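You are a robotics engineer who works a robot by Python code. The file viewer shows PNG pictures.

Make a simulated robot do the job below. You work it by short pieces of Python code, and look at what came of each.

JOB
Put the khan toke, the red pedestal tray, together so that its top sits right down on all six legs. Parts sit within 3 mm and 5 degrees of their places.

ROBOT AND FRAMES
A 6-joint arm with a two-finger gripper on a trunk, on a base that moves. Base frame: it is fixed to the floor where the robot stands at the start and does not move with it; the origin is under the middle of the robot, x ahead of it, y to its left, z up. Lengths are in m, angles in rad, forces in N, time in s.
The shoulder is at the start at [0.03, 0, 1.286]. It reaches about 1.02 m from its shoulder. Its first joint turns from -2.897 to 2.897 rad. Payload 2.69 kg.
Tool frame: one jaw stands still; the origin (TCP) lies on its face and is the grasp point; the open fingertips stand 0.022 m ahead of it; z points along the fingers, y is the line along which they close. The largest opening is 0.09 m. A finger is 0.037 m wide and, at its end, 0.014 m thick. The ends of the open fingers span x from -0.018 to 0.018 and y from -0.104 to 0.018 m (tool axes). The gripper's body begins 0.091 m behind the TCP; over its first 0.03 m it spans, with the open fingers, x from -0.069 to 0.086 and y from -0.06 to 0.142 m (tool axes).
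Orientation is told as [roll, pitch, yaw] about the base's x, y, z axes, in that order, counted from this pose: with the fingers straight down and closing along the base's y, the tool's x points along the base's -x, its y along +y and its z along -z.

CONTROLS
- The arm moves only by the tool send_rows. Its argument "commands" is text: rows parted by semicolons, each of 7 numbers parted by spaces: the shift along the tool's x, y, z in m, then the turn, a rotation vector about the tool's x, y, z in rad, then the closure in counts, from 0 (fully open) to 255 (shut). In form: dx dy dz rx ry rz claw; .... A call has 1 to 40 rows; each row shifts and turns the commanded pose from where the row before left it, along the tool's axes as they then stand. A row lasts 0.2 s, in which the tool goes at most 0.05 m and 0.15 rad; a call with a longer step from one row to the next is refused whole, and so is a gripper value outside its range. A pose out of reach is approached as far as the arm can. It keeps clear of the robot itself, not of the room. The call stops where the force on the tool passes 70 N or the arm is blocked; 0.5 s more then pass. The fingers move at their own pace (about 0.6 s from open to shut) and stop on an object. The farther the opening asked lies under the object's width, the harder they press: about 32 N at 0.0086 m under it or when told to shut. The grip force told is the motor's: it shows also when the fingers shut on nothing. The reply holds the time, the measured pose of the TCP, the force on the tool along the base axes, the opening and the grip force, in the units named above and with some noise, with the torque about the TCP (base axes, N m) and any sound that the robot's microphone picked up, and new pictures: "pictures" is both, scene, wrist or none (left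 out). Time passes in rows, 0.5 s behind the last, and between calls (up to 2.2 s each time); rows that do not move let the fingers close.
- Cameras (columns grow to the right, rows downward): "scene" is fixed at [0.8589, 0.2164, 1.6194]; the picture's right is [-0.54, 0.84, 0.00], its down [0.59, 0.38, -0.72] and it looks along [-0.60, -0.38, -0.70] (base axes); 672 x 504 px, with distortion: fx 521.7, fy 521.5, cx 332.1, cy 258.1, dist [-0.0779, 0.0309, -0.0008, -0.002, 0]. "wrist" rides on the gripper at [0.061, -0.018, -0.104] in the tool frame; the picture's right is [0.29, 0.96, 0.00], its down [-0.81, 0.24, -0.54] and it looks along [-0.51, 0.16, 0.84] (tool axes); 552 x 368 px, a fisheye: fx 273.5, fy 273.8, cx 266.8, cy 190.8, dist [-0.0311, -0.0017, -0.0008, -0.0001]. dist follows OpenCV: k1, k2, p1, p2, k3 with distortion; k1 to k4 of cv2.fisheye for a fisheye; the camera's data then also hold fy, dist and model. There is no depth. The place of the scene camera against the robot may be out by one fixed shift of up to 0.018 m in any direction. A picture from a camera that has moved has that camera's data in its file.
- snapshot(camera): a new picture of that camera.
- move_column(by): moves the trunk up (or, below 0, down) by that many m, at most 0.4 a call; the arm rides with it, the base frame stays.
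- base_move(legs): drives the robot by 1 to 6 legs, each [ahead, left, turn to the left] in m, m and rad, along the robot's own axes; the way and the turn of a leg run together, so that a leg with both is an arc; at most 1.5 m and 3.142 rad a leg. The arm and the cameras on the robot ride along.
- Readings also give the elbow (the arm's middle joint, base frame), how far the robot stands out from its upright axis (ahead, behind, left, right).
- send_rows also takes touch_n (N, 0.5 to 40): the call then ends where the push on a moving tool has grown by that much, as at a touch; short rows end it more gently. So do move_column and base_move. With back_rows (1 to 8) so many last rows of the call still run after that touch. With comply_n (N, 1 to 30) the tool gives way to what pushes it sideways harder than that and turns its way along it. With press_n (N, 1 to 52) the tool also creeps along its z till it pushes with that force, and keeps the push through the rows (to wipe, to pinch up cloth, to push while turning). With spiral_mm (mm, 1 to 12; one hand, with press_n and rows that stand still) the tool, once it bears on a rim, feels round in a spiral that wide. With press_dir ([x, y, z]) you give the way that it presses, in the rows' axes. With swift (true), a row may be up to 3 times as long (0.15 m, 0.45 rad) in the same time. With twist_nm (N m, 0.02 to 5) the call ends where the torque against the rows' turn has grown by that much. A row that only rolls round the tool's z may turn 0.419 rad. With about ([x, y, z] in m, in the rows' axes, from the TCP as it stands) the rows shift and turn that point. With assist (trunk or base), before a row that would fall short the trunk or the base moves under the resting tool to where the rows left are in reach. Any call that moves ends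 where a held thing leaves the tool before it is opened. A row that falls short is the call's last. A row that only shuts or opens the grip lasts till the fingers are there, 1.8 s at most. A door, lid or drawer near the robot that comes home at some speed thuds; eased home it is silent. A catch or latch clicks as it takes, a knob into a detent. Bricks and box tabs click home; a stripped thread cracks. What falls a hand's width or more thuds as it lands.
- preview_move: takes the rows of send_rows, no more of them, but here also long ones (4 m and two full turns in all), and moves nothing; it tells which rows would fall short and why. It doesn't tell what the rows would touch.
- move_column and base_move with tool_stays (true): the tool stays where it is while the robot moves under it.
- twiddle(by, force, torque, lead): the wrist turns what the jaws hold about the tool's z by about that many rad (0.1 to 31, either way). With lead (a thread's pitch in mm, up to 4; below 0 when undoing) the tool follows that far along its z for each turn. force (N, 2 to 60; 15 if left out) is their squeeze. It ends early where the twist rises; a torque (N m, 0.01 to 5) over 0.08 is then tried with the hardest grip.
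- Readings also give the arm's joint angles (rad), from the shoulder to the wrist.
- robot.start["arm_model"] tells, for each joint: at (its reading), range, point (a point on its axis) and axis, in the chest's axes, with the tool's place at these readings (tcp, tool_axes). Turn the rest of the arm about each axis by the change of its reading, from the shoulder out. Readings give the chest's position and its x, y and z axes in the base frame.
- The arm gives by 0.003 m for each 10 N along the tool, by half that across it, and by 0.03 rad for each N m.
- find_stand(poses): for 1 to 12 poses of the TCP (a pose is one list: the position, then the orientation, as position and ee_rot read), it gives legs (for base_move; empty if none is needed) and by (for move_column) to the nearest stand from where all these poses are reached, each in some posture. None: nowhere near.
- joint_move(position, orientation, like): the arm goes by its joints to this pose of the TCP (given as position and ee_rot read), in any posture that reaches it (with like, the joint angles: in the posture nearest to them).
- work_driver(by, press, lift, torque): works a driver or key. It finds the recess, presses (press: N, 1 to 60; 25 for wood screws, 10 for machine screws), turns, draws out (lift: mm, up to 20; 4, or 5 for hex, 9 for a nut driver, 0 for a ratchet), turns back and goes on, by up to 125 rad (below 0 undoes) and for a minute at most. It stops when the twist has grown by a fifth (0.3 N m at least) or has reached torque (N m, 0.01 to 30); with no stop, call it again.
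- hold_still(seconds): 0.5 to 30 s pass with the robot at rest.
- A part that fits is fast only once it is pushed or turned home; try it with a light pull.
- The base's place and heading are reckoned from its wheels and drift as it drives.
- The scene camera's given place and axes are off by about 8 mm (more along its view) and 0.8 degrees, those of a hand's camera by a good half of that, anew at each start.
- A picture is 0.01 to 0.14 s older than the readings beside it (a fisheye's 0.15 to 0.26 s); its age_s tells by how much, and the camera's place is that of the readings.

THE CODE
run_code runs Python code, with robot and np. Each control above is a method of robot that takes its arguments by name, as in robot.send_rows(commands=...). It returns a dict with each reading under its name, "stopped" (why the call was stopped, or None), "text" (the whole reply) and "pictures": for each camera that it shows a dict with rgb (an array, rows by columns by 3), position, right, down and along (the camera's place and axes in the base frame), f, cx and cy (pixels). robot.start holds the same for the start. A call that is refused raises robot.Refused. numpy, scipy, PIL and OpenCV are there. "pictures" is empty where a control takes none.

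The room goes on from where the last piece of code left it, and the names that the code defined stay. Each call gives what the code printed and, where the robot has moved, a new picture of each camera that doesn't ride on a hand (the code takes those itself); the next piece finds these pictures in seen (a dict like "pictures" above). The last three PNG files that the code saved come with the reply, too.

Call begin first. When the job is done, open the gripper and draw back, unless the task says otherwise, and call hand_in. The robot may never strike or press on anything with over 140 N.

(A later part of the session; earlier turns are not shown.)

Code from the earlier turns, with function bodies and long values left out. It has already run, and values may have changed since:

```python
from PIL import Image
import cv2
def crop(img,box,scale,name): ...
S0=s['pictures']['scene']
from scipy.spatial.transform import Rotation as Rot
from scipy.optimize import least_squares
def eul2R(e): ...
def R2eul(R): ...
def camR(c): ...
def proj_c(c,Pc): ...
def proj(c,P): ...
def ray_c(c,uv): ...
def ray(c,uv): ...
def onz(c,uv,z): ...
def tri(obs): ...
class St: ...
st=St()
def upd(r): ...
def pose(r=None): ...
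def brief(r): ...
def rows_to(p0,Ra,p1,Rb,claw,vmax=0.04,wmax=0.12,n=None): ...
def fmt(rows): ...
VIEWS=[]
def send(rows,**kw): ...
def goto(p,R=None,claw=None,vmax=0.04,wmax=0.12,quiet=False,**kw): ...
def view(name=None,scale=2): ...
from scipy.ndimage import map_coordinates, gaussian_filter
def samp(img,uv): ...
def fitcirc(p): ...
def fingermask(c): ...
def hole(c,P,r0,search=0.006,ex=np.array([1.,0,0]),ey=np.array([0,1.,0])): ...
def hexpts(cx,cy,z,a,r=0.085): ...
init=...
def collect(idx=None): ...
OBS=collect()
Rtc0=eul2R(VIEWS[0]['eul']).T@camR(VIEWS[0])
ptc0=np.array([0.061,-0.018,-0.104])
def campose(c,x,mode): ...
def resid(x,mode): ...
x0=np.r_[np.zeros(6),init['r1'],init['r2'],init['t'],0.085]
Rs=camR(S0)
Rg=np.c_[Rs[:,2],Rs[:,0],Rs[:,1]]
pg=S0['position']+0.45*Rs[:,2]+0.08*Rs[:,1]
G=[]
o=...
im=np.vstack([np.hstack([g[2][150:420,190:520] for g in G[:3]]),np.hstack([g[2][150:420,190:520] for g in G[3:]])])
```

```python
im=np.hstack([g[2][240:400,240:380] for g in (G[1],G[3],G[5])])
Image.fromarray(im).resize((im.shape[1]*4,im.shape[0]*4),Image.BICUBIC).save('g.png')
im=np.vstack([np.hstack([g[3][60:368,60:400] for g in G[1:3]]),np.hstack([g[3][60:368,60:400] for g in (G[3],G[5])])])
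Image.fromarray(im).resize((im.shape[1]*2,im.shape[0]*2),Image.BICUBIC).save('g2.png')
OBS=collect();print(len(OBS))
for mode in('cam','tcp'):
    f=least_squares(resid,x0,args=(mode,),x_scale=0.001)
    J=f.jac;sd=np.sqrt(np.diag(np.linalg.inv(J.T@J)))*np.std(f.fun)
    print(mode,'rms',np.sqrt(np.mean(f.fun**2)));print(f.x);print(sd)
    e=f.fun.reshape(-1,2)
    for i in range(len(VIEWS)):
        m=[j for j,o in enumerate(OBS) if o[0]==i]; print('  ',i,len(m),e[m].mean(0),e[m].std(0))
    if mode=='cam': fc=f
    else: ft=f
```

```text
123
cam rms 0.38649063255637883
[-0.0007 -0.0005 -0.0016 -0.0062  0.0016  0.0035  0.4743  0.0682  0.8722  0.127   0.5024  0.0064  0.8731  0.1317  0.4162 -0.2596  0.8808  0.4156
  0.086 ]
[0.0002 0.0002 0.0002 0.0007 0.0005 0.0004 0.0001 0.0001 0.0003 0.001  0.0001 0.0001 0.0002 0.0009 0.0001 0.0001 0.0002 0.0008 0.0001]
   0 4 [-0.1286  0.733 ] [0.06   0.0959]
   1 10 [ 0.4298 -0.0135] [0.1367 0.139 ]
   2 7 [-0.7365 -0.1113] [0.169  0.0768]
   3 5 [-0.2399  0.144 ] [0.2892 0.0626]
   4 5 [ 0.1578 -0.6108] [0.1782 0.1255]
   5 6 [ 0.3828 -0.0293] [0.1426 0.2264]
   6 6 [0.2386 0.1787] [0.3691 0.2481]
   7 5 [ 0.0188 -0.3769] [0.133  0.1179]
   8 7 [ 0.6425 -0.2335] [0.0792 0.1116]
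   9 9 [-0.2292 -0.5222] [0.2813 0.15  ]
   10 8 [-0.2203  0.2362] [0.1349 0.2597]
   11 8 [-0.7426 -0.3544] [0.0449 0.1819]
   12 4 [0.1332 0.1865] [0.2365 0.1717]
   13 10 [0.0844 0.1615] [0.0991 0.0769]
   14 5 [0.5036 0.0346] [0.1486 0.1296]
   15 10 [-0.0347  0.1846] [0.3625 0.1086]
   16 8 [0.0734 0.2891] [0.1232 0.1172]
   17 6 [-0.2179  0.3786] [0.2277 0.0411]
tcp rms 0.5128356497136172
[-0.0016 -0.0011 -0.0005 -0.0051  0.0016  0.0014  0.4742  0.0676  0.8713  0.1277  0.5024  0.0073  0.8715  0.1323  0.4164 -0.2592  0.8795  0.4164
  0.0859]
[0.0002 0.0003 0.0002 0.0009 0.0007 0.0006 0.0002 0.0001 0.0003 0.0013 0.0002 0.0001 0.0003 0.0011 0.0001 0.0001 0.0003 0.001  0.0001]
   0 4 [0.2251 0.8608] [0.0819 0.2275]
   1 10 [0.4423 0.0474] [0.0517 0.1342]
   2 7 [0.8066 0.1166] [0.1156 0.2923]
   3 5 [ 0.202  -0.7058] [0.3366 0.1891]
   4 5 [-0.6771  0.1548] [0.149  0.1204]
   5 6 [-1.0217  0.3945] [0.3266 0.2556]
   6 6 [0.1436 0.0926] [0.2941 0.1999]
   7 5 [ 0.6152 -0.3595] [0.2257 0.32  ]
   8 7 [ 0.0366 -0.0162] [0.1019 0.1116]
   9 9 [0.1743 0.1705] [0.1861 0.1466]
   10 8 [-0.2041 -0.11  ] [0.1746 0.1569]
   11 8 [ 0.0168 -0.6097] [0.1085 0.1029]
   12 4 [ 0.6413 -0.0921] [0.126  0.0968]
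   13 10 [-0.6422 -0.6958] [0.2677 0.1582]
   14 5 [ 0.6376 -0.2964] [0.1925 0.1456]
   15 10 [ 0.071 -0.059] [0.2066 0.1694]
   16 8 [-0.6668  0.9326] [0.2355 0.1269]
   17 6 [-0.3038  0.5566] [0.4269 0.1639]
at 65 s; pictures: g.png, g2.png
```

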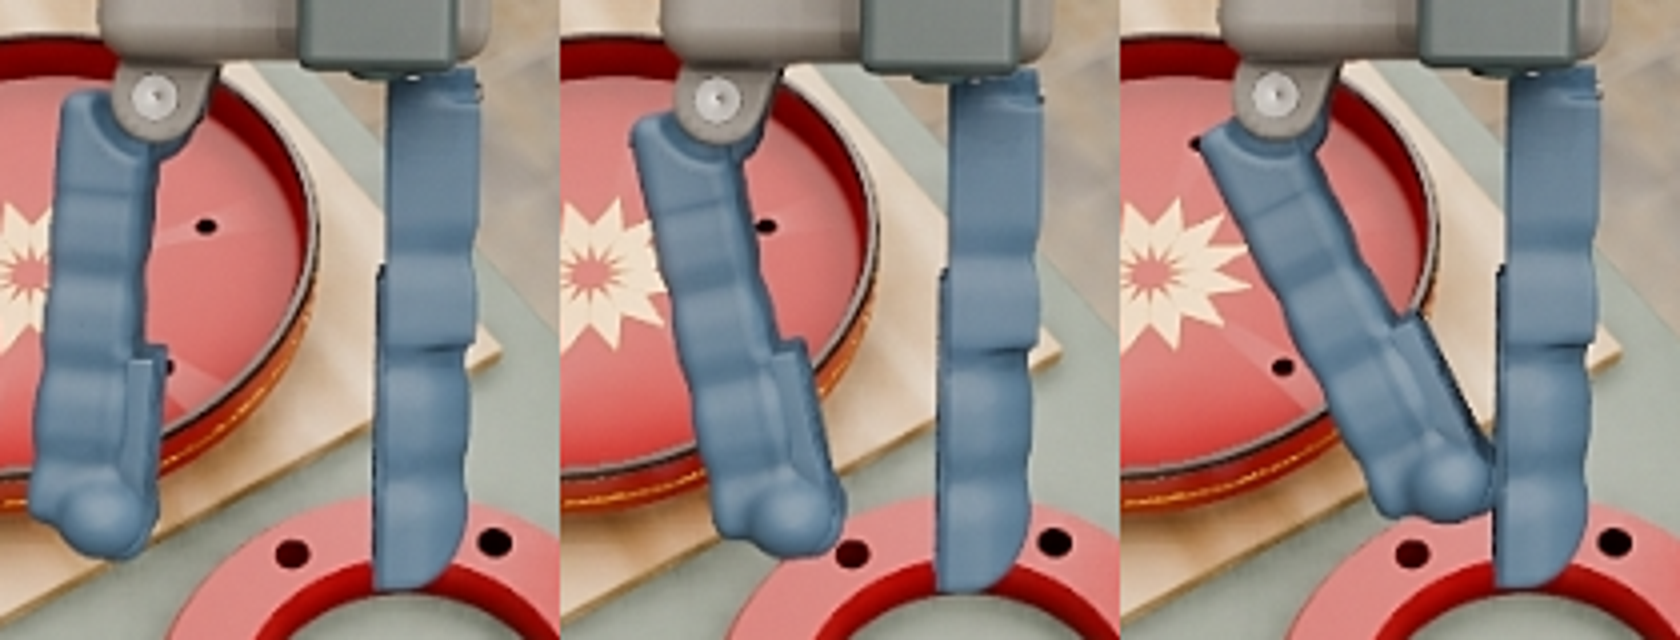

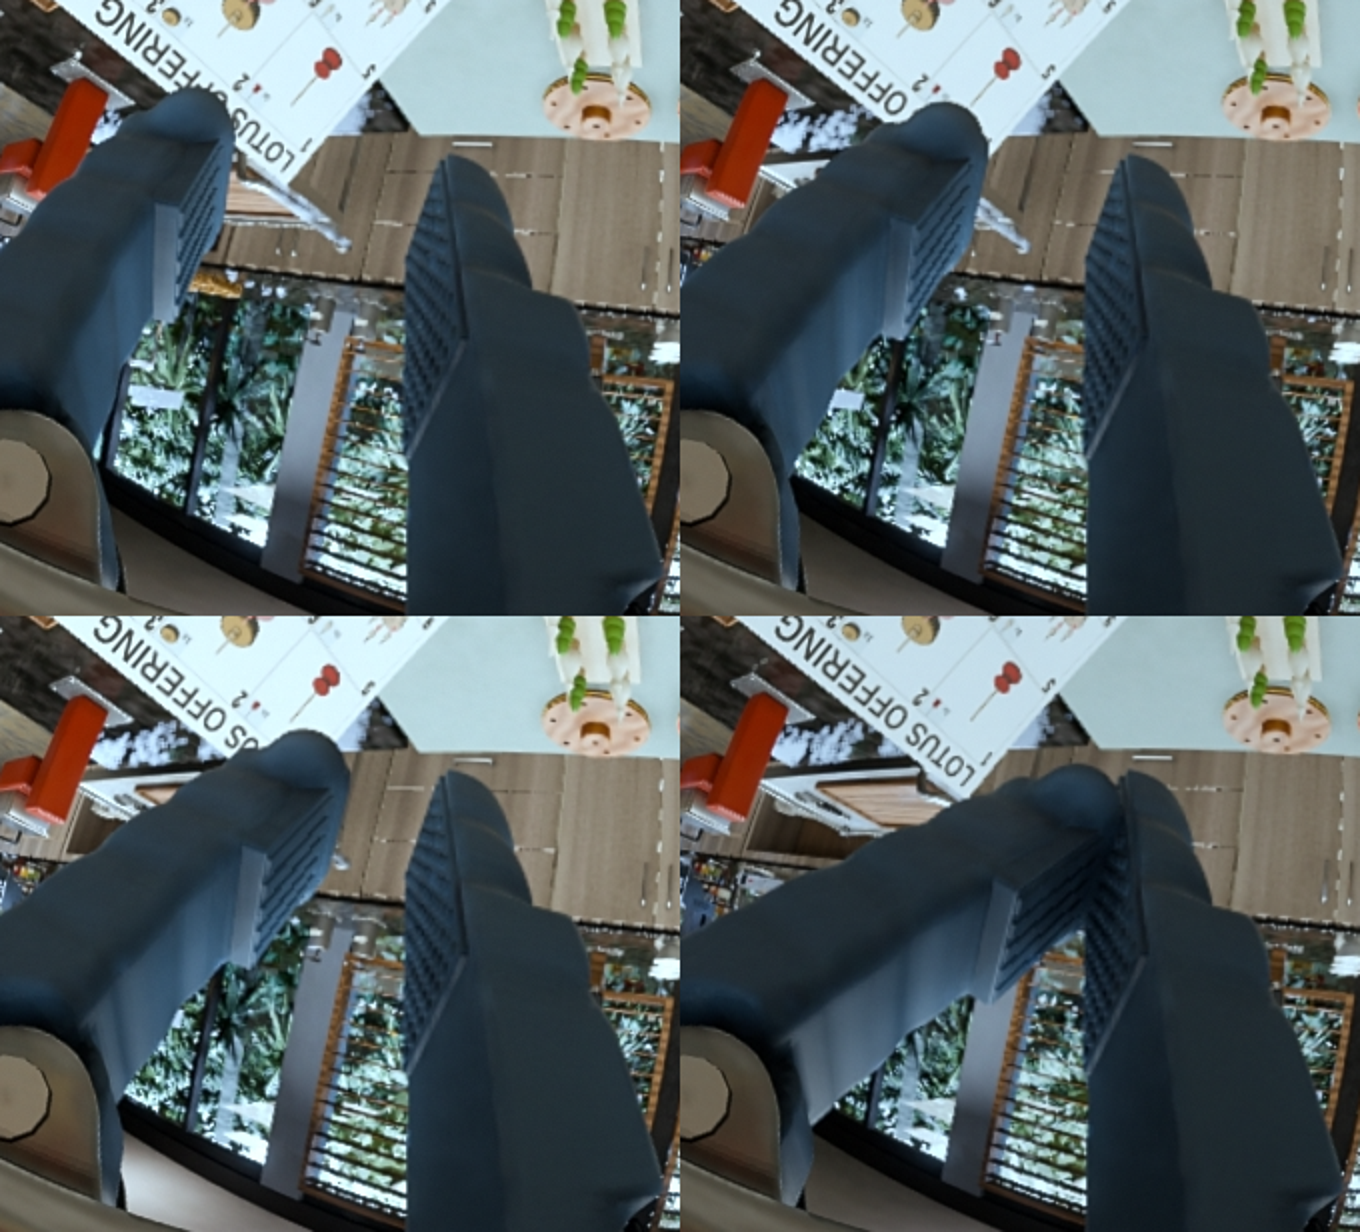

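```python
def goto(p,R=None,claw=None,vmax=0.04,wmax=0.12,quiet=False,**kw):
    p0,Ra=pose()
    if R is None: R=Ra
    R=np.array(R,float)
    if R.shape==(3,): R=eul2R(R)
    if claw is not None: st.claw=claw
    out=send(rows_to(p0,Ra,np.array(p,float),R,st.claw,vmax,wmax),**kw)
    p1,Rb=pose(); e=np.linalg.norm(p1-p); ea=np.linalg.norm(Rot.from_matrix(Rb.T@R).as_rotvec())
    if e>0.006 or ea>0.03 or out['stopped']:
        print('!! off',e,ea); print(out['text'])
    elif not quiet: brief(out)
    return out
def prev(*way):
    p0,Ra=pose();rows=[]
    for p,R in way:
        R=np.array(R,float)
        if R.shape==(3,): R=eul2R(R)
        rows+=rows_to(p0,Ra,np.array(p,float),R,st.claw,0.15,0.4);p0,Ra=np.array(p,float),R
    t=robot.preview_move(commands=fmt(rows))['text'];print(len(rows),t);return t
prev(([0.45,-0.15,1.15],[0,0,0]),([0.15,-0.45,1.1],[0,0,0]),([0.12,-0.42,0.96],[0,-0.7,0]))
```

```text
8 every row is in reach
at 65 s; pictures: scene
```

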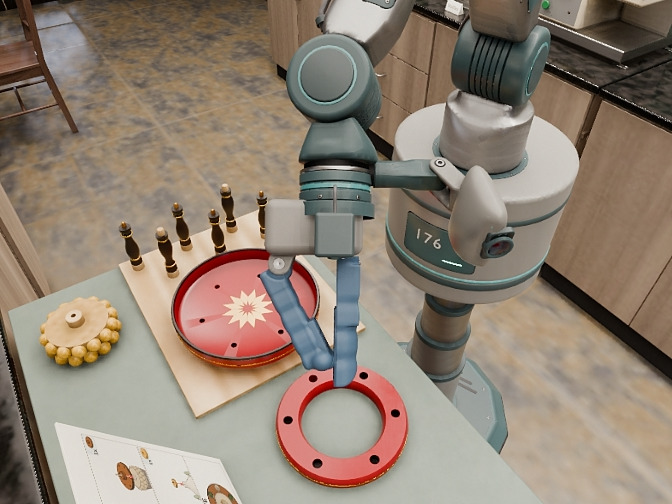

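```python
o=goto([0.45,-0.15,1.15],[0,0,0],claw=0)
o=goto([0.30,-0.36,1.12],[0,0,0])
o=goto([0.12,-0.44,1.08],[0,0,0.3])
o=goto([0.115,-0.37,0.96],[0,-0.6,0.3]); c=view('v0.png')
o=goto([0.14,-0.45,0.96],[0,-0.6,0.3]); c=view('v1.png')
```

```text
t 66.8 pos [0.4521, -0.1535, 1.154] rot [0.001, -0.003, 0.001] F [-0.2, 0.7, 0.7] M [0.0, 0.0, 0.0] open 0.0899 0.1 stop None
t 68.6 pos [0.2964, -0.3566, 1.1206] rot [-0.003, 0.001, 0.004] F [0.8, -0.4, 1.3] M [-0.06, 0.01, 0.01] open 0.0899 0.0 stop None
t 70.2 pos [0.1225, -0.4406, 1.078] rot [-0.002, -0.002, 0.295] F [-0.1, 0.4, -0.6] M [0.03, 0.04, 0.0] open 0.0899 0.1 stop None
t 71.6 pos [0.1126, -0.369, 0.9614] rot [-0.006, -0.599, 0.302] F [-0.3, 0.1, -0.9] M [-0.02, 0.04, 0.0] open 0.0899 0.1 stop None
t 73.8 pos [0.1419, -0.4495, 0.9589] rot [0.004, -0.595, 0.298] F [0.0, 0.2, 0.4] M [-0.03, -0.04, 0.0] open 0.0899 0.0 stop None
at 74 s; pictures: scene, v0.png, v1.png
```

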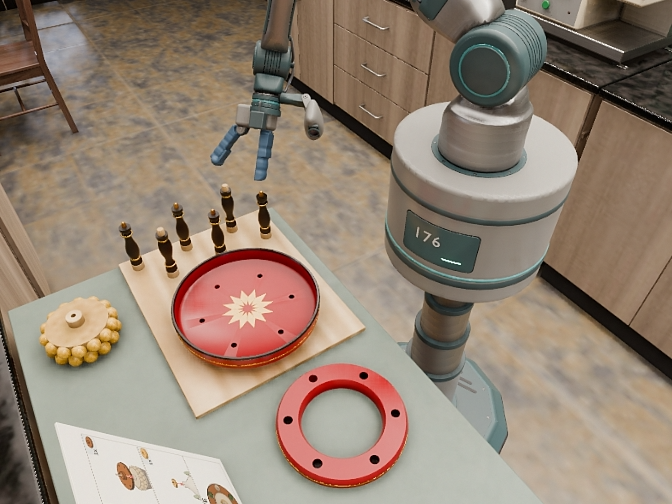

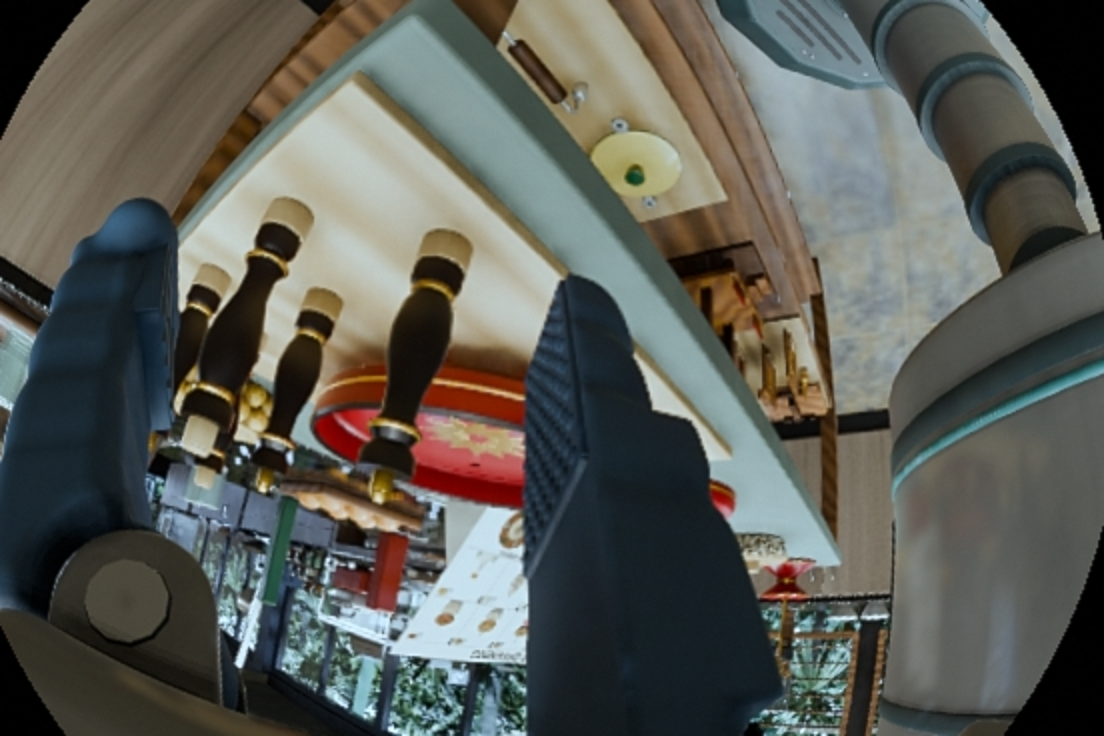

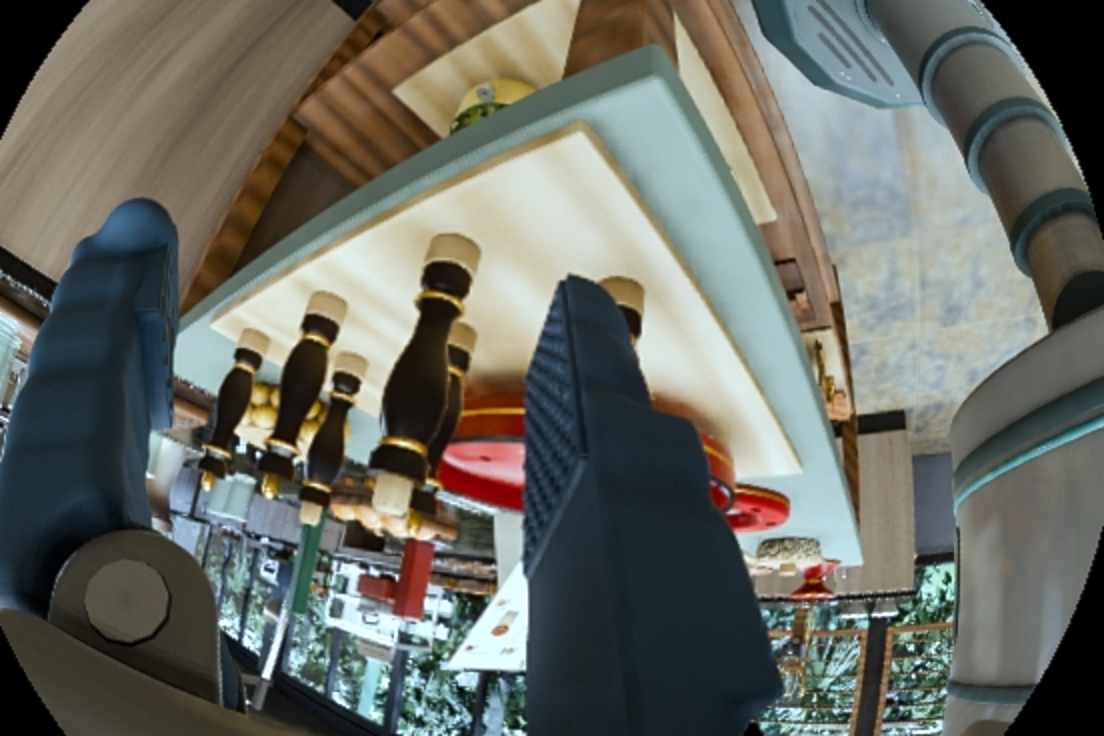

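```python
def campose(c,x,mode):
    Rt=eul2R(c['eul']); Ra=Rt@Rtc0; pa=c['tcp']+Rt@ptc0
    Rb=camR(c); pb=c['position']
    a={'cam':1,'tcp':0}.get(mode,mode)
    R=Ra@Rot.from_rotvec(a*Rot.from_matrix(Ra.T@Rb).as_rotvec()).as_matrix(); p=pa+a*(pb-pa)
    return p+R@x[:3], R@Rot.from_rotvec(x[3:6]).as_matrix()
for a in (0,0.3,0.5,0.7,1.0):
    f=least_squares(resid,x0,args=(a,),x_scale=0.001); print(a,np.sqrt(np.mean(f.fun**2)),f.x)
AL=0.6; fb=least_squares(resid,x0,args=(AL,),x_scale=0.001); XC=fb.x[:6]
def cc(c):
    p,R=campose(c,XC,AL); d=dict(c); d['position']=p; d['right'],d['down'],d['along']=R.T; return d
def T2(l): return tri([(cc(VIEWS[i]),np.array(uv)/2-0.25) for i,uv in l])
print(len(VIEWS))
print('L0',T2([(0,(475,57)),(18,(379,501)),(11,(16,130))]))
print('L1',T2([(0,(294,86)),(18,(196,449)),(19,(389,508)),(12,(246,513))]))
print('L2',T2([(0,(336,248)),(18,(262,492)),(12,(379,473))]))
print('L3',T2([(0,(202,267)),(19,(270,497)),(12,(450,586))]))
print('L4',T2([(0,(252,396)),(19,(309,522)),(11,(195,514)),(13,(17,150))]))
def rect(c,P,ex,ey,xr,yr,res=0.0002,grid=0.01):
    xs=np.arange(xr[0],xr[1],res);ys=np.arange(yr[1],yr[0],-res)
    X,Y=np.meshgrid(xs,ys);Q=np.array(P)+X[...,None]*ex+Y[...,None]*ey
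    uv=proj(c,Q.reshape(-1,3)).reshape(X.shape+(2,)).astype(np.float32)
    im=cv2.remap(c['rgb'],uv[...,0],uv[...,1],cv2.INTER_CUBIC)
    if grid:
        im=im.copy()
        for y in np.arange(np.ceil(yr[0]/grid),yr[1]/grid)*grid:
            j=int(round((yr[1]-y)/res)); cv2.line(im,(0,j),(12,j),(0,255,0),1); cv2.putText(im,'%d'%round(y*1000),(14,j+4),0,0.35,(0,255,0),1)
        for x in np.arange(np.ceil(xr[0]/grid),xr[1]/grid)*grid:
            j=int(round((x-xr[0])/res)); 
            im[::6,min(j,im.shape[1]-1)]=(0,255,255)
    return im
def legrect(c,xy,zr=(0.84,0.99),w=0.025,res=0.0002,gamma=0.6):
    P=np.array([xy[0],xy[1],0]);v=P-c['position'];v[2]=0;v/=np.linalg.norm(v)
    d=dict(c);d['rgb']=(255*(c['rgb']/255.)**gamma).astype(np.uint8)
    return rect(d,P,np.array([v[1],-v[0],0]),np.array([0,0,1.]),(-w,w),zr,res)
```

```text
0 0.5128356497136172 [-0.0016 -0.0011 -0.0005 -0.0051  0.0016  0.0014  0.4742  0.0676  0.8713  0.1277  0.5024  0.0073  0.8715  0.1323  0.4164 -0.2592  0.8795  0.4164
  0.0859]
0.3 0.3841105641363589 [-0.0013 -0.0009 -0.0008 -0.0054  0.0016  0.002   0.4742  0.0678  0.8715  0.1275  0.5024  0.007   0.872   0.1321  0.4164 -0.2593  0.8799  0.4162
  0.0859]
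0.5 0.33070711648056417 [-0.0011 -0.0008 -0.001  -0.0056  0.0016  0.0024  0.4742  0.0679  0.8717  0.1273  0.5024  0.0068  0.8723  0.132   0.4163 -0.2594  0.8801  0.416
  0.086 ]
0.7 0.3196506416131558 [-0.001  -0.0007 -0.0012 -0.0058  0.0016  0.0029  0.4743  0.068   0.8719  0.1272  0.5024  0.0067  0.8726  0.1319  0.4163 -0.2595  0.8804  0.4159
  0.086 ]
1.0 0.3864906325563932 [-0.0007 -0.0005 -0.0016 -0.0062  0.0016  0.0035  0.4743  0.0682  0.8722  0.127   0.5024  0.0064  0.8731  0.1317  0.4162 -0.2596  0.8808  0.4156
  0.086 ]
20
L0 (array([ 0.2202, -0.3739,  0.9812]), [array([-0.4,  1.5]), array([-1.3, -0.7]), array([-0.4, -1.9])])
L1 (array([ 0.2461, -0.4501,  0.9821]), [array([-0.5,  0.6]), array([-0.3, -0.1]), array([-0.5,  0.2]), array([-0.7, -1.1])])
L2 (array([ 0.3189, -0.416 ,  0.9821]), [array([-0.9,  1.3]), array([-0. , -0.4]), array([-1.4, -0.9])])
L3 (array([ 0.345 , -0.4915,  0.9817]), [array([-0.9,  1.1]), array([-0.1, -0.1]), array([-1. , -1.1])])
L4 (array([ 0.4197, -0.4578,  0.9811]), [array([0. , 1.4]), array([ 0.5, -1.2]), array([-0.5, -0.5]), array([-0.9, -0.7])])
at 74 s; pictures: none, as the robot has not moved
```

```python
L={0:[0.2202,-0.3739],1:[0.2461,-0.4501],2:[0.3189,-0.416],3:[0.345,-0.4915],4:[0.4197,-0.4578],5:[0.444,-0.533]}
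ims=[legrect(cc(VIEWS[18]),L[0],res=0.00015),legrect(cc(VIEWS[19]),L[1],res=0.00015),legrect(cc(VIEWS[18]),L[1],res=0.00015),legrect(cc(VIEWS[19]),L[3],res=0.00015)]
Image.fromarray(np.hstack(ims)).save('a.png')
```

```text
at 74 s; pictures: a.png
```

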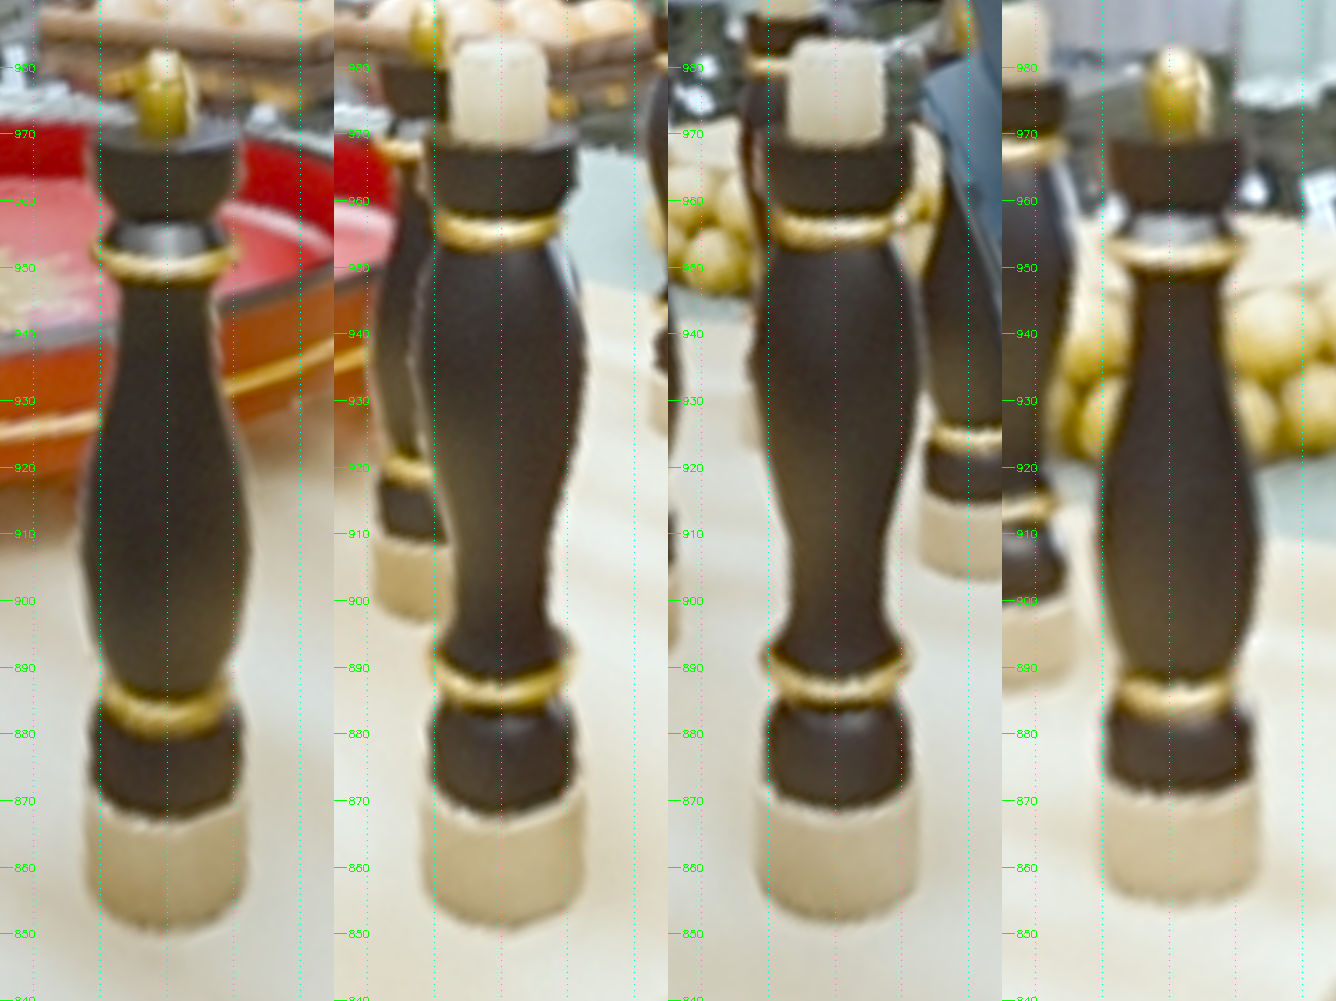

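```python
rel=[(eul2R(c['eul']).T@(c['position']-c['tcp']),Rot.from_matrix(Rtc0.T@eul2R(c['eul']).T@camR(c)).as_rotvec()) for c in VIEWS]
ptc1=np.mean([r[0] for r in rel],0);Rtc1=Rtc0@Rot.from_rotvec(np.mean([r[1] for r in rel],0)).as_matrix()
print(ptc1,np.std([r[0] for r in rel],0),np.std([r[1] for r in rel],0))
def toolpose(c,a=0.6):
    Ra=eul2R(c['eul']);pa=c['tcp']
    Rb=camR(c)@Rtc1.T;pb=c['position']-Rb@ptc1
    return pa+a*(pb-pa),Ra@Rot.from_rotvec(a*Rot.from_matrix(Ra.T@Rb).as_rotvec()).as_matrix()
def campose(c,x,mode):
    p,R=toolpose(c,mode); return p+R@(ptc1+x[:3]),R@Rtc1@Rot.from_rotvec(x[3:6]).as_matrix()
fb=least_squares(resid,x0,args=(AL,),x_scale=0.001); XC=fb.x[:6];print(fb.x,np.sqrt(np.mean(fb.fun**2)))
PTC=ptc1+XC[:3];RTC=Rtc1@Rot.from_rotvec(XC[3:]).as_matrix();print(PTC)
def toolcam(c):
    d=dict(c);d['position']=PTC;d['right'],d['down'],d['along']=RTC.T;return d
def overlay(c,polys,box,scale,name=None,gamma=0.7):
    im=(255*(c['rgb']/255.)**gamma).astype(np.uint8)[box[1]:box[3],box[0]:box[2]]
    im=cv2.resize(im,None,fx=scale,fy=scale,interpolation=cv2.INTER_CUBIC)
    for P,col in polys:
        uv=(proj(c,P)-np.array(box[:2])+0.5)*scale-0.5
        if len(uv)==1: cv2.drawMarker(im,tuple(np.round(uv[0]).astype(int)),col,cv2.MARKER_CROSS,9,1)
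        else: cv2.polylines(im,[np.round(uv*16).astype(np.int32)],False,col,1,cv2.LINE_AA,4)
    if name: Image.fromarray(im).save(name)
    return im
def seg(a,b,n=20): return np.linspace(a,b,n)
def circ(P,r,ax=(0,0,1),n=60):
    ax=np.array(ax,float);ax/=np.linalg.norm(ax);u=np.cross(ax,[0,1,0.01]);u/=np.linalg.norm(u);v=np.cross(ax,u)
    t=np.linspace(0,2*np.pi,n);return np.array(P)+r*(np.cos(t)[:,None]*u+np.sin(t)[:,None]*v)
w=0.0185
pad=np.vstack([seg([w,0,0.022],[w,0,-0.048]),seg([w,0,-0.048],[-w,0,-0.048]),seg([-w,0,-0.048],[-w,0,0.022]),seg([-w,0,0.022],[w,0,0.022])])
overlay(toolcam(VIEWS[13]),[(pad,(255,255,0))],(230,120,340,300),5,'a.png')
print(onz(cc(VIEWS[19]),np.array([(668,75),(861,562),(180,325)])/2,0.85), onz(cc(VIEWS[19]),np.array([(582,133),(803,472),(214,324)])/2,0.858))
print(T2([(19,(803,472)),(13,(789,203)),(9,(817,116)),(1,(645,141))]))
```

```text
[ 0.0611 -0.0191 -0.1043] [0.0006 0.0011 0.0007] [0.0014 0.0015 0.0012]
[ 0.0008 -0.0009 -0.0004 -0.0058  0.0016  0.0029  0.4742  0.0679  0.8718  0.1273  0.5024  0.0068  0.8724  0.1319  0.4163 -0.2595  0.8803  0.4159
  0.086 ] 0.31926438385109596
[ 0.062  -0.02   -0.1047]
[[ 0.1176 -0.4338  0.85  ]
 [ 0.6061  0.6954  0.85  ]
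 [ 0.5184 -0.6137  0.85  ]] [[ 0.1532 -0.4432  0.858 ]
 [ 0.3165 -0.0589  0.858 ]
 [ 0.4614 -0.5735  0.858 ]]
(array([ 0.3175, -0.0597,  0.8576]), [array([-0.4,  0.1]), array([-0.3, -0.3]), array([-0.5, -0.2]), array([1.1, 0.1])])
at 74 s; pictures: a.png
```

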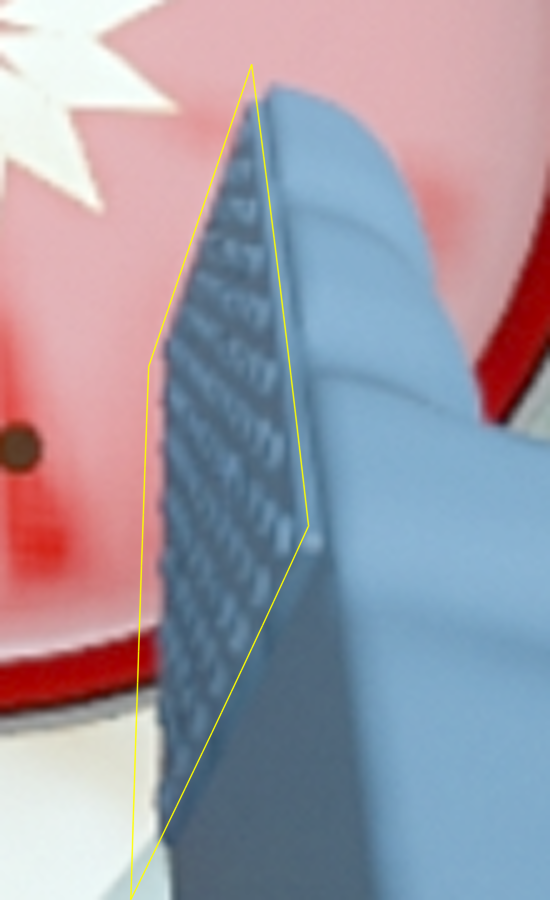

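```python
def snap():
    c=robot.snapshot(camera='wrist')['pictures']['wrist']
    h=st.r
    c['tcp']=np.array(h['position']);c['eul']=np.array(h['ee_rot']);c['q']=h['joint angles'];c['open']=h['opening']
    return c
def still(t=0.5):
    return upd(robot.hold_still(seconds=t))
def step(d,rv=(0,0,0),n=1,**kw):
    # shift d and turn rv, both in base axes
    p,R=pose()
    rows=rows_to(p,R,p+np.array(d,float),Rot.from_rotvec(rv).as_matrix()@R,st.claw,n=n)
    return send(rows,**kw)
def fine(p,R,tol=0.0003,atol=0.004,it=4,quiet=False):
    R=np.array(R,float)
    if R.shape==(3,): R=eul2R(R)
    p=np.array(p,float)
    for k in range(it+1):
        still();c=snap();pt,Rt=toolpose(c)
        e=p-pt;ea=Rot.from_matrix(R@Rt.T).as_rotvec()
        if not quiet: print('  fine',k,e*1000,ea*1000)
        if (np.abs(e).max()<tol and np.abs(ea).max()<atol) or k==it: break
        assert np.linalg.norm(e)<0.012
        step(e,ea)
    return c
PROF=np.array([(-0.0135,0.006),(-0.012,0.007),(0,0.007),(0,0.011),(0.008,0.011),(0.0115,0.009),(0.013,0.0095),(0.016,0.009),(0.020,0.0106),(0.025,0.0118),(0.033,0.0125),(0.045,0.0113),(0.055,0.009),(0.065,0.0075),(0.072,0.0075),(0.078,0.011),(0.083,0.008),(0.087,0.011),(0.095,0.011),(0.095,0.004),(0.104,0.004),(0.107,0.002)])
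def legpolys(c,B,a,col=(0,255,0),rings=(0,0.095)):
    B=np.array(B,float);a=np.array(a,float)/np.linalg.norm(a)
    v=B-c['position'];n=np.cross(a,v);n/=np.linalg.norm(n)
    C=B+PROF[:,:1]*a
    out=[(C+PROF[:,1:]*n,col),(C-PROF[:,1:]*n,col)]
    for s_ in rings: out.append((circ(B+s_*a,0.011,a),col))
    out.append(((B+0.107*a)[None],col));out.append(((B-0.0135*a)[None],col))
    return out
o=goto([0.12,-0.44,1.07],[0,0,0.0],claw=120)
TILT=0.0015/0.058
def graspR(yaw,inv=False):
    # pad leans towards the leg at its top: fingertip end swings to tool +y
    return eul2R([0,0,yaw])@Rot.from_rotvec([-TILT,0,0]).as_matrix()
Rg=graspR(-0.9);print(Rg[:,2],Rg[:,1])
def graspP(xy,yaw,z,gap):
    y=eul2R([0,0,yaw])[:,1]
    return np.array([xy[0],xy[1],z])+y*(0.0121+gap)
o=goto(graspP(L[0],-0.9,1.06,0.006),Rg)
o=goto(graspP(L[0],-0.9,1.015,0.006),Rg)
c=fine(graspP(L[0],-0.9,1.015,0.006),Rg)
overlay(cc(c),legpolys(cc(c),L[0]+[0.875],[0,0,1]),(130,20,350,260),4,'a.png')
```

```text
t 76.0 pos [0.1202, -0.4416, 1.0725] rot [-0.001, 0.001, 0.004] F [-0.3, 0.0, 0.5] M [0.02, 0.01, 0.01] open 0.0472 0.0 stop None
[ 0.0203  0.0161 -0.9997] [0.7831 0.6214 0.0259]
t 78.2 pos [0.2343, -0.3637, 1.0602] rot [0.032, 0.0, -0.904] F [-0.5, -0.2, 0.3] M [-0.01, -0.02, 0.0] open 0.0472 0.0 stop None
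t 79.1 pos [0.2358, -0.3621, 1.016] rot [0.022, 0.004, -0.896] F [0.1, 2.1, -0.1] M [0.01, 0.01, 0.0] open 0.0472 0.1 stop None
  fine 0 [-1.4503 -0.5667 -0.5801] [-0.8613 -5.556  -4.5153]
  fine 1 [ 0.4314 -0.2036  0.402 ] [1.48   5.0275 5.4741]
  fine 2 [ 1.2428 -0.556   0.5367] [ 0.3173  3.4669 -6.1302]
  fine 3 [0.1002 0.8046 0.3478] [ 3.9052 -5.425   3.7118]
  fine 4 [1.     0.2258 0.2437] [-1.6679  2.5754  4.8657]
at 84 s; pictures: scene, a.png
```

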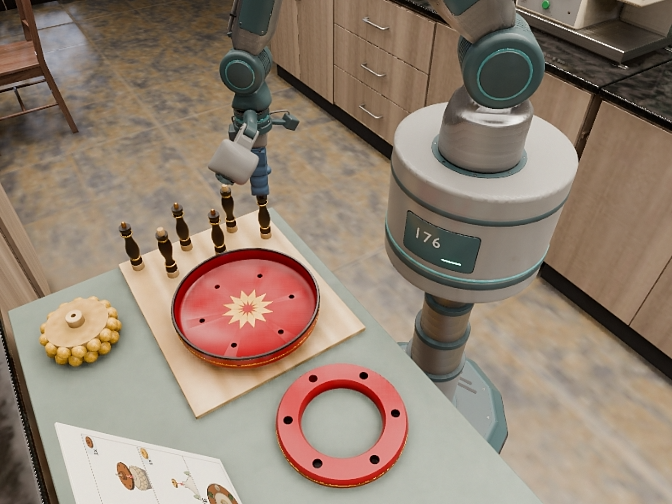

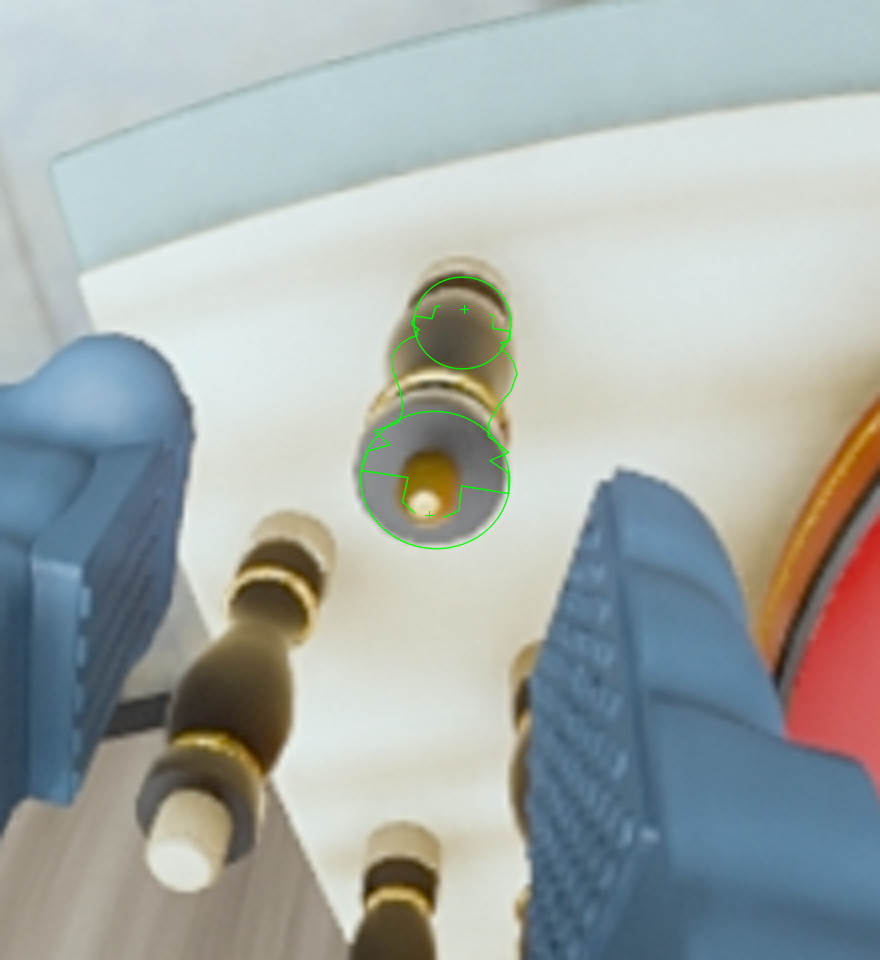

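```python
def disc(c,P,r0,ax=(0,0,1),search=0.003,sign=None,minn=14,chan=None):
    # fit circular edge of known radius by the strongest radial gradient (robust)
    img=gaussian_filter(c['rgb'].astype(float),(0.5,0.5,0))
    ax=np.array(ax,float);ex=np.cross([0,1,0],ax);ex/=np.linalg.norm(ex);ey=np.cross(ax,ex)
    ang=np.linspace(0,2*np.pi,48,endpoint=False);U=np.cos(ang)[:,None]*ex+np.sin(ang)[:,None]*ey
    P=np.array(P,float)
    def score(Q,r):
        a=proj(c,Q+U*(r-0.0005));b=proj(c,Q+U*(r+0.0005))
        d=np.stack([samp(img[...,k],b)-samp(img[...,k],a) for k in range(3)],1)
        return np.sqrt(np.abs(d).sum(1)).mean()
    best=(-1,)
    for st_,rng in((0.0005,search),(0.0001,0.0005)):
        P0=P if len(best)==1 else best[1]
        for dx in np.arange(-rng,rng+1e-9,st_):
            for dy in np.arange(-rng,rng+1e-9,st_):
                Q=P0+dx*ex+dy*ey;s_=score(Q,r0)
                if s_>best[0]:best=(s_,Q)
    return best[1],best[0]
def pp(c):
    a=toolpose(c,0);b=toolpose(c,1);out=[]
    for al in (0,1):
        p,R=campose(c,XC,al);d=dict(c);d['position']=p;d['right'],d['down'],d['along']=R.T
        out.append(disc(d,[0.2185,-0.3725,0.970],0.011)[0][:2]*1000)
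    print('tcp',a[0]*1000,'cam',b[0]*1000,'rot',R2eul(a[1])*1000,R2eul(b[1])*1000,'leg',out[0],out[1],c['q'])
np.set_printoptions(precision=1)
pp(c)
for d in [(0,0,0),(0.0005,0,0),(0.0005,0,0),(0.0005,0,0),(-0.0005,0,0),(-0.0005,0,0),(-0.0005,0,0),(0,0,0.003),(0,0,0.003),(0,0,-0.003),(0,0,-0.003)]:
    step(d);still();c=snap();print(d);pp(c)
np.set_printoptions(precision=4)
```

```text
tcp [ 232.5 -362.6 1015.9] cam [ 234.  -363.1 1014. ] rot [  29.   -1. -905.] [  28.9    0.2 -904.8] leg [ 218.5 -374. ] [ 219.4 -373.8] [1.075, 0.597, 0.0, 2.231, 0.091, 0.318, -0.257]
(0, 0, 0)
tcp [ 232.5 -362.6 1015.9] cam [ 234.  -363.1 1014. ] rot [  29.   -1. -905.] [  28.8    0.2 -904.8] leg [ 218.6 -373.9] [ 219.4 -373.8] [1.075, 0.597, 0.0, 2.231, 0.091, 0.318, -0.257]
(0.0005, 0, 0)
tcp [ 235.3 -362.8 1014.8] cam [ 234.4 -362.7 1013.5] rot [  29.   -1. -905.] [  28.8    0.1 -904.8] leg [ 221.  -374.4] [ 219.5 -373.8] [1.075, 0.599, 0.0, 2.231, 0.091, 0.316, -0.257]
(0.0005, 0, 0)
tcp [ 234.8 -362.4 1014.8] cam [ 235.6 -362.9 1016. ] rot [  29.   -1. -905.] [  28.9    0.2 -904.9] leg [ 219.2 -373.5] [ 220.4 -374.4] [1.073, 0.597, 0.0, 2.229, 0.091, 0.319, -0.255]
(0.0005, 0, 0)
tcp [ 234.8 -362.4 1014.8] cam [ 235.6 -362.9 1016. ] rot [  29.   -1. -905.] [  28.9    0.2 -904.9] leg [ 219.2 -373.5] [ 220.4 -374.4] [1.073, 0.597, 0.0, 2.229, 0.091, 0.319, -0.255]
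(-0.0005, 0, 0)
tcp [ 235.3 -364.8 1015.2] cam [ 235.7 -363.5 1015.1] rot [  29.   -1. -905.] [  27.9    0.5 -904. ] leg [ 220.4 -375.4] [ 220.6 -374.1] [1.075, 0.599, 0.0, 2.227, 0.091, 0.319, -0.257]
(-0.0005, 0, 0)
tcp [ 234.8 -362.4 1015. ] cam [ 235.8 -362.3 1014.7] rot [  29.   -1. -905.] [  28.6    0.7 -903.7] leg [ 220.1 -373.7] [ 221.  -373.4] [1.073, 0.599, 0.0, 2.229, 0.091, 0.318, -0.257]
(-0.0005, 0, 0)
tcp [ 234.5 -362.5 1015.1] cam [ 235.  -362.6 1014.6] rot [  29.   -1. -905.] [  29.4   -0.  -903.9] leg [ 220.9 -374.1] [ 221.1 -374. ] [1.075, 0.599, 0.0, 2.231, 0.091, 0.316, -0.258]
(0, 0, 0.003)
tcp [ 234.  -361.8 1017. ] cam [ 234.9 -362.8 1017.3] rot [  29.   -1. -905.] [  29.9    0.3 -904. ] leg [ 219.6 -373. ] [ 220.6 -374. ] [1.075, 0.593, 0.0, 2.231, 0.089, 0.323, -0.255]
(0, 0, 0.003)
tcp [ 233.4 -361.8 1019.8] cam [ 234.2 -362.2 1020.1] rot [  29.   -1. -905.] [  28.6   -0.2 -905.4] leg [ 219.8 -372.9] [ 220.6 -373.4] [1.077, 0.585, 0.0, 2.232, 0.087, 0.328, -0.255]
(0, 0, -0.003)
tcp [ 234.2 -362.  1016.6] cam [ 234.3 -361.8 1017.3] rot [  29.   -1. -905.] [  29.8    1.  -903.4] leg [ 220.2 -373.7] [ 220.5 -373.6] [1.075, 0.592, 0.0, 2.232, 0.089, 0.321, -0.257]
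(0, 0, -0.003)
tcp [ 233.  -362.2 1015.5] cam [ 234.1 -362.6 1014.8] rot [  29.   -1. -905.] [  28.1    1.  -904.4] leg [ 219.9 -374.1] [ 220.7 -374.3] [1.077, 0.599, 0.0, 2.232, 0.091, 0.314, -0.258]
at 95 s; pictures: scene
```

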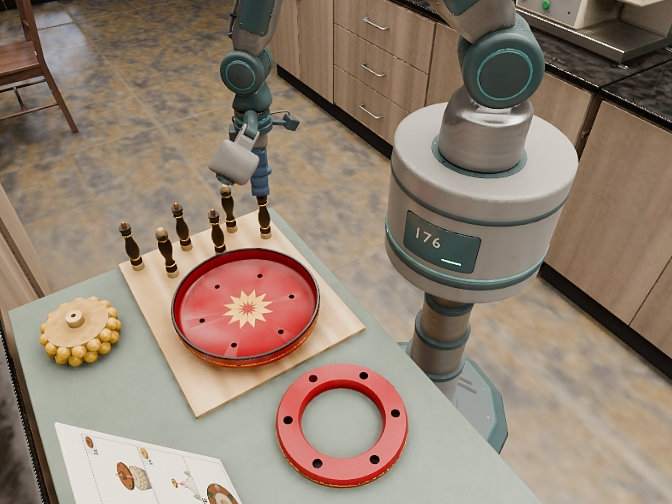

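```python
o=goto(graspP(L[0],-0.9,0.925,0.005),Rg,vmax=0.01,touch_n=4)
still();c=snap();print(toolpose(c)[0],graspP(L[0],-0.9,0.925,0.005))
overlay(cc(c),legpolys(cc(c),L[0]+[0.875],[0,0,1]),(130,60,350,368),3,'a.png')
overlay(cc(c),[],(130,60,350,368),3,'b.png')
```

```text
t 99.2 pos [0.2341, -0.3636, 0.9252] rot [0.027, 0.001, -0.896] F [0.3, -0.3, 0.1] M [0.03, 0.03, 0.03] open 0.0472 0.1 stop None
[ 0.235  -0.3642  0.9244] [ 0.2336 -0.3633  0.925 ]
at 100 s; pictures: scene, a.png, b.png
```

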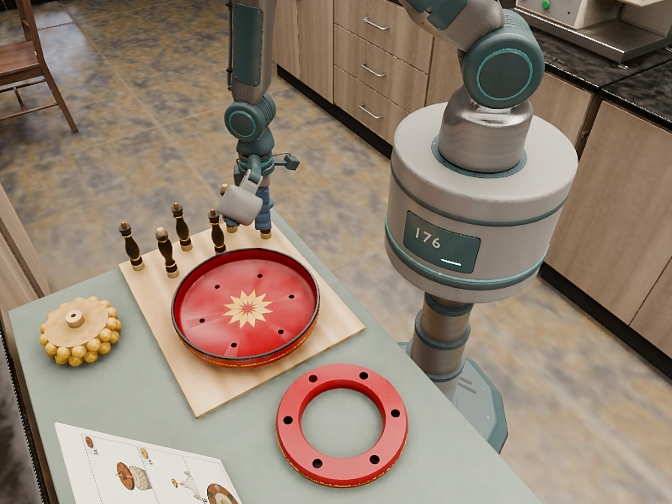

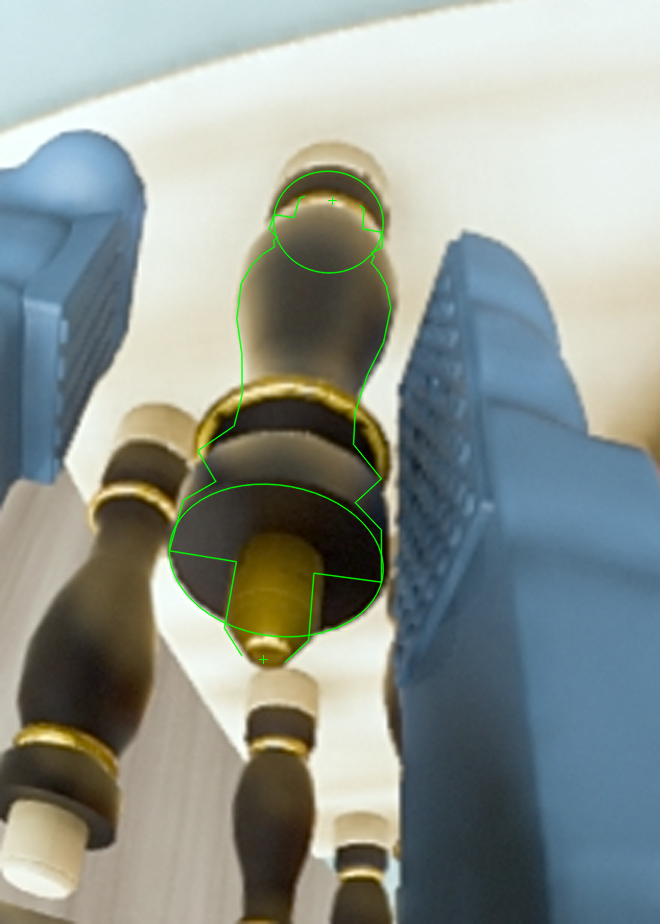

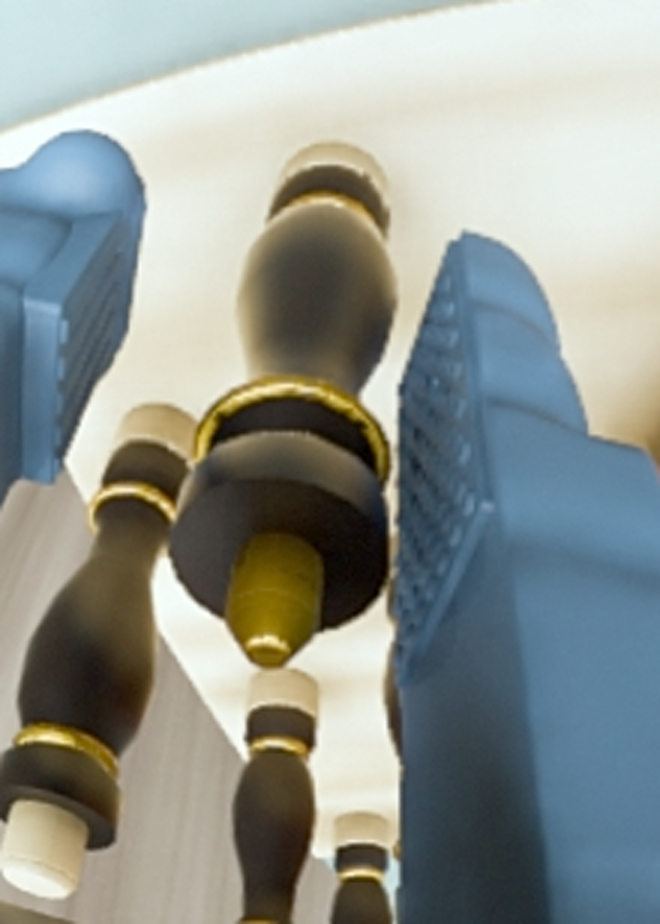

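```python
p,R=toolpose(c)
step(-0.0045*R[:,1]+0.0016*R[:,0],n=3)
h=still(1.0);print(h['mean force'],h['moment']);c=snap();print(toolpose(c)[0])
i1=overlay(cc(c),legpolys(cc(c),[0.2205,-0.3736,0.875],[0,0,1]),(160,80,330,300),3)
def grip(seq):
    o=send([[0]*6+[k] for k in seq]);st.claw=seq[-1];return o
o=grip([150,165,175,180,185,190,195,200,210,220,230,255,255]);brief(o)
h=still(1.0);print(h['mean force'],h['moment'],h['opening'],h['finger_force']);c=snap();print(toolpose(c)[0])
i2=overlay(cc(c),legpolys(cc(c),[0.2205,-0.3736,0.875],[0,0,1]),(160,80,330,300),3)
Image.fromarray(np.hstack([i1,i2])).save('a.png')
```

```text
[0.09, 0.06, 0.11] [-0.02, 0.04, 0.02]
[ 0.2306 -0.3659  0.9239]
t 105.8 pos [0.2313, -0.3658, 0.9237] rot [0.024, 0.006, -0.894] F [-0.7, 0.7, 1.5] M [-0.04, -0.01, 0.01] open 0.024 31.0 stop None
[-0.14, -0.26, 0.71] [-0.04, 0.0, 0.02] 0.024 31.1
[ 0.2308 -0.3662  0.9235]
at 107 s; pictures: scene, a.png
```

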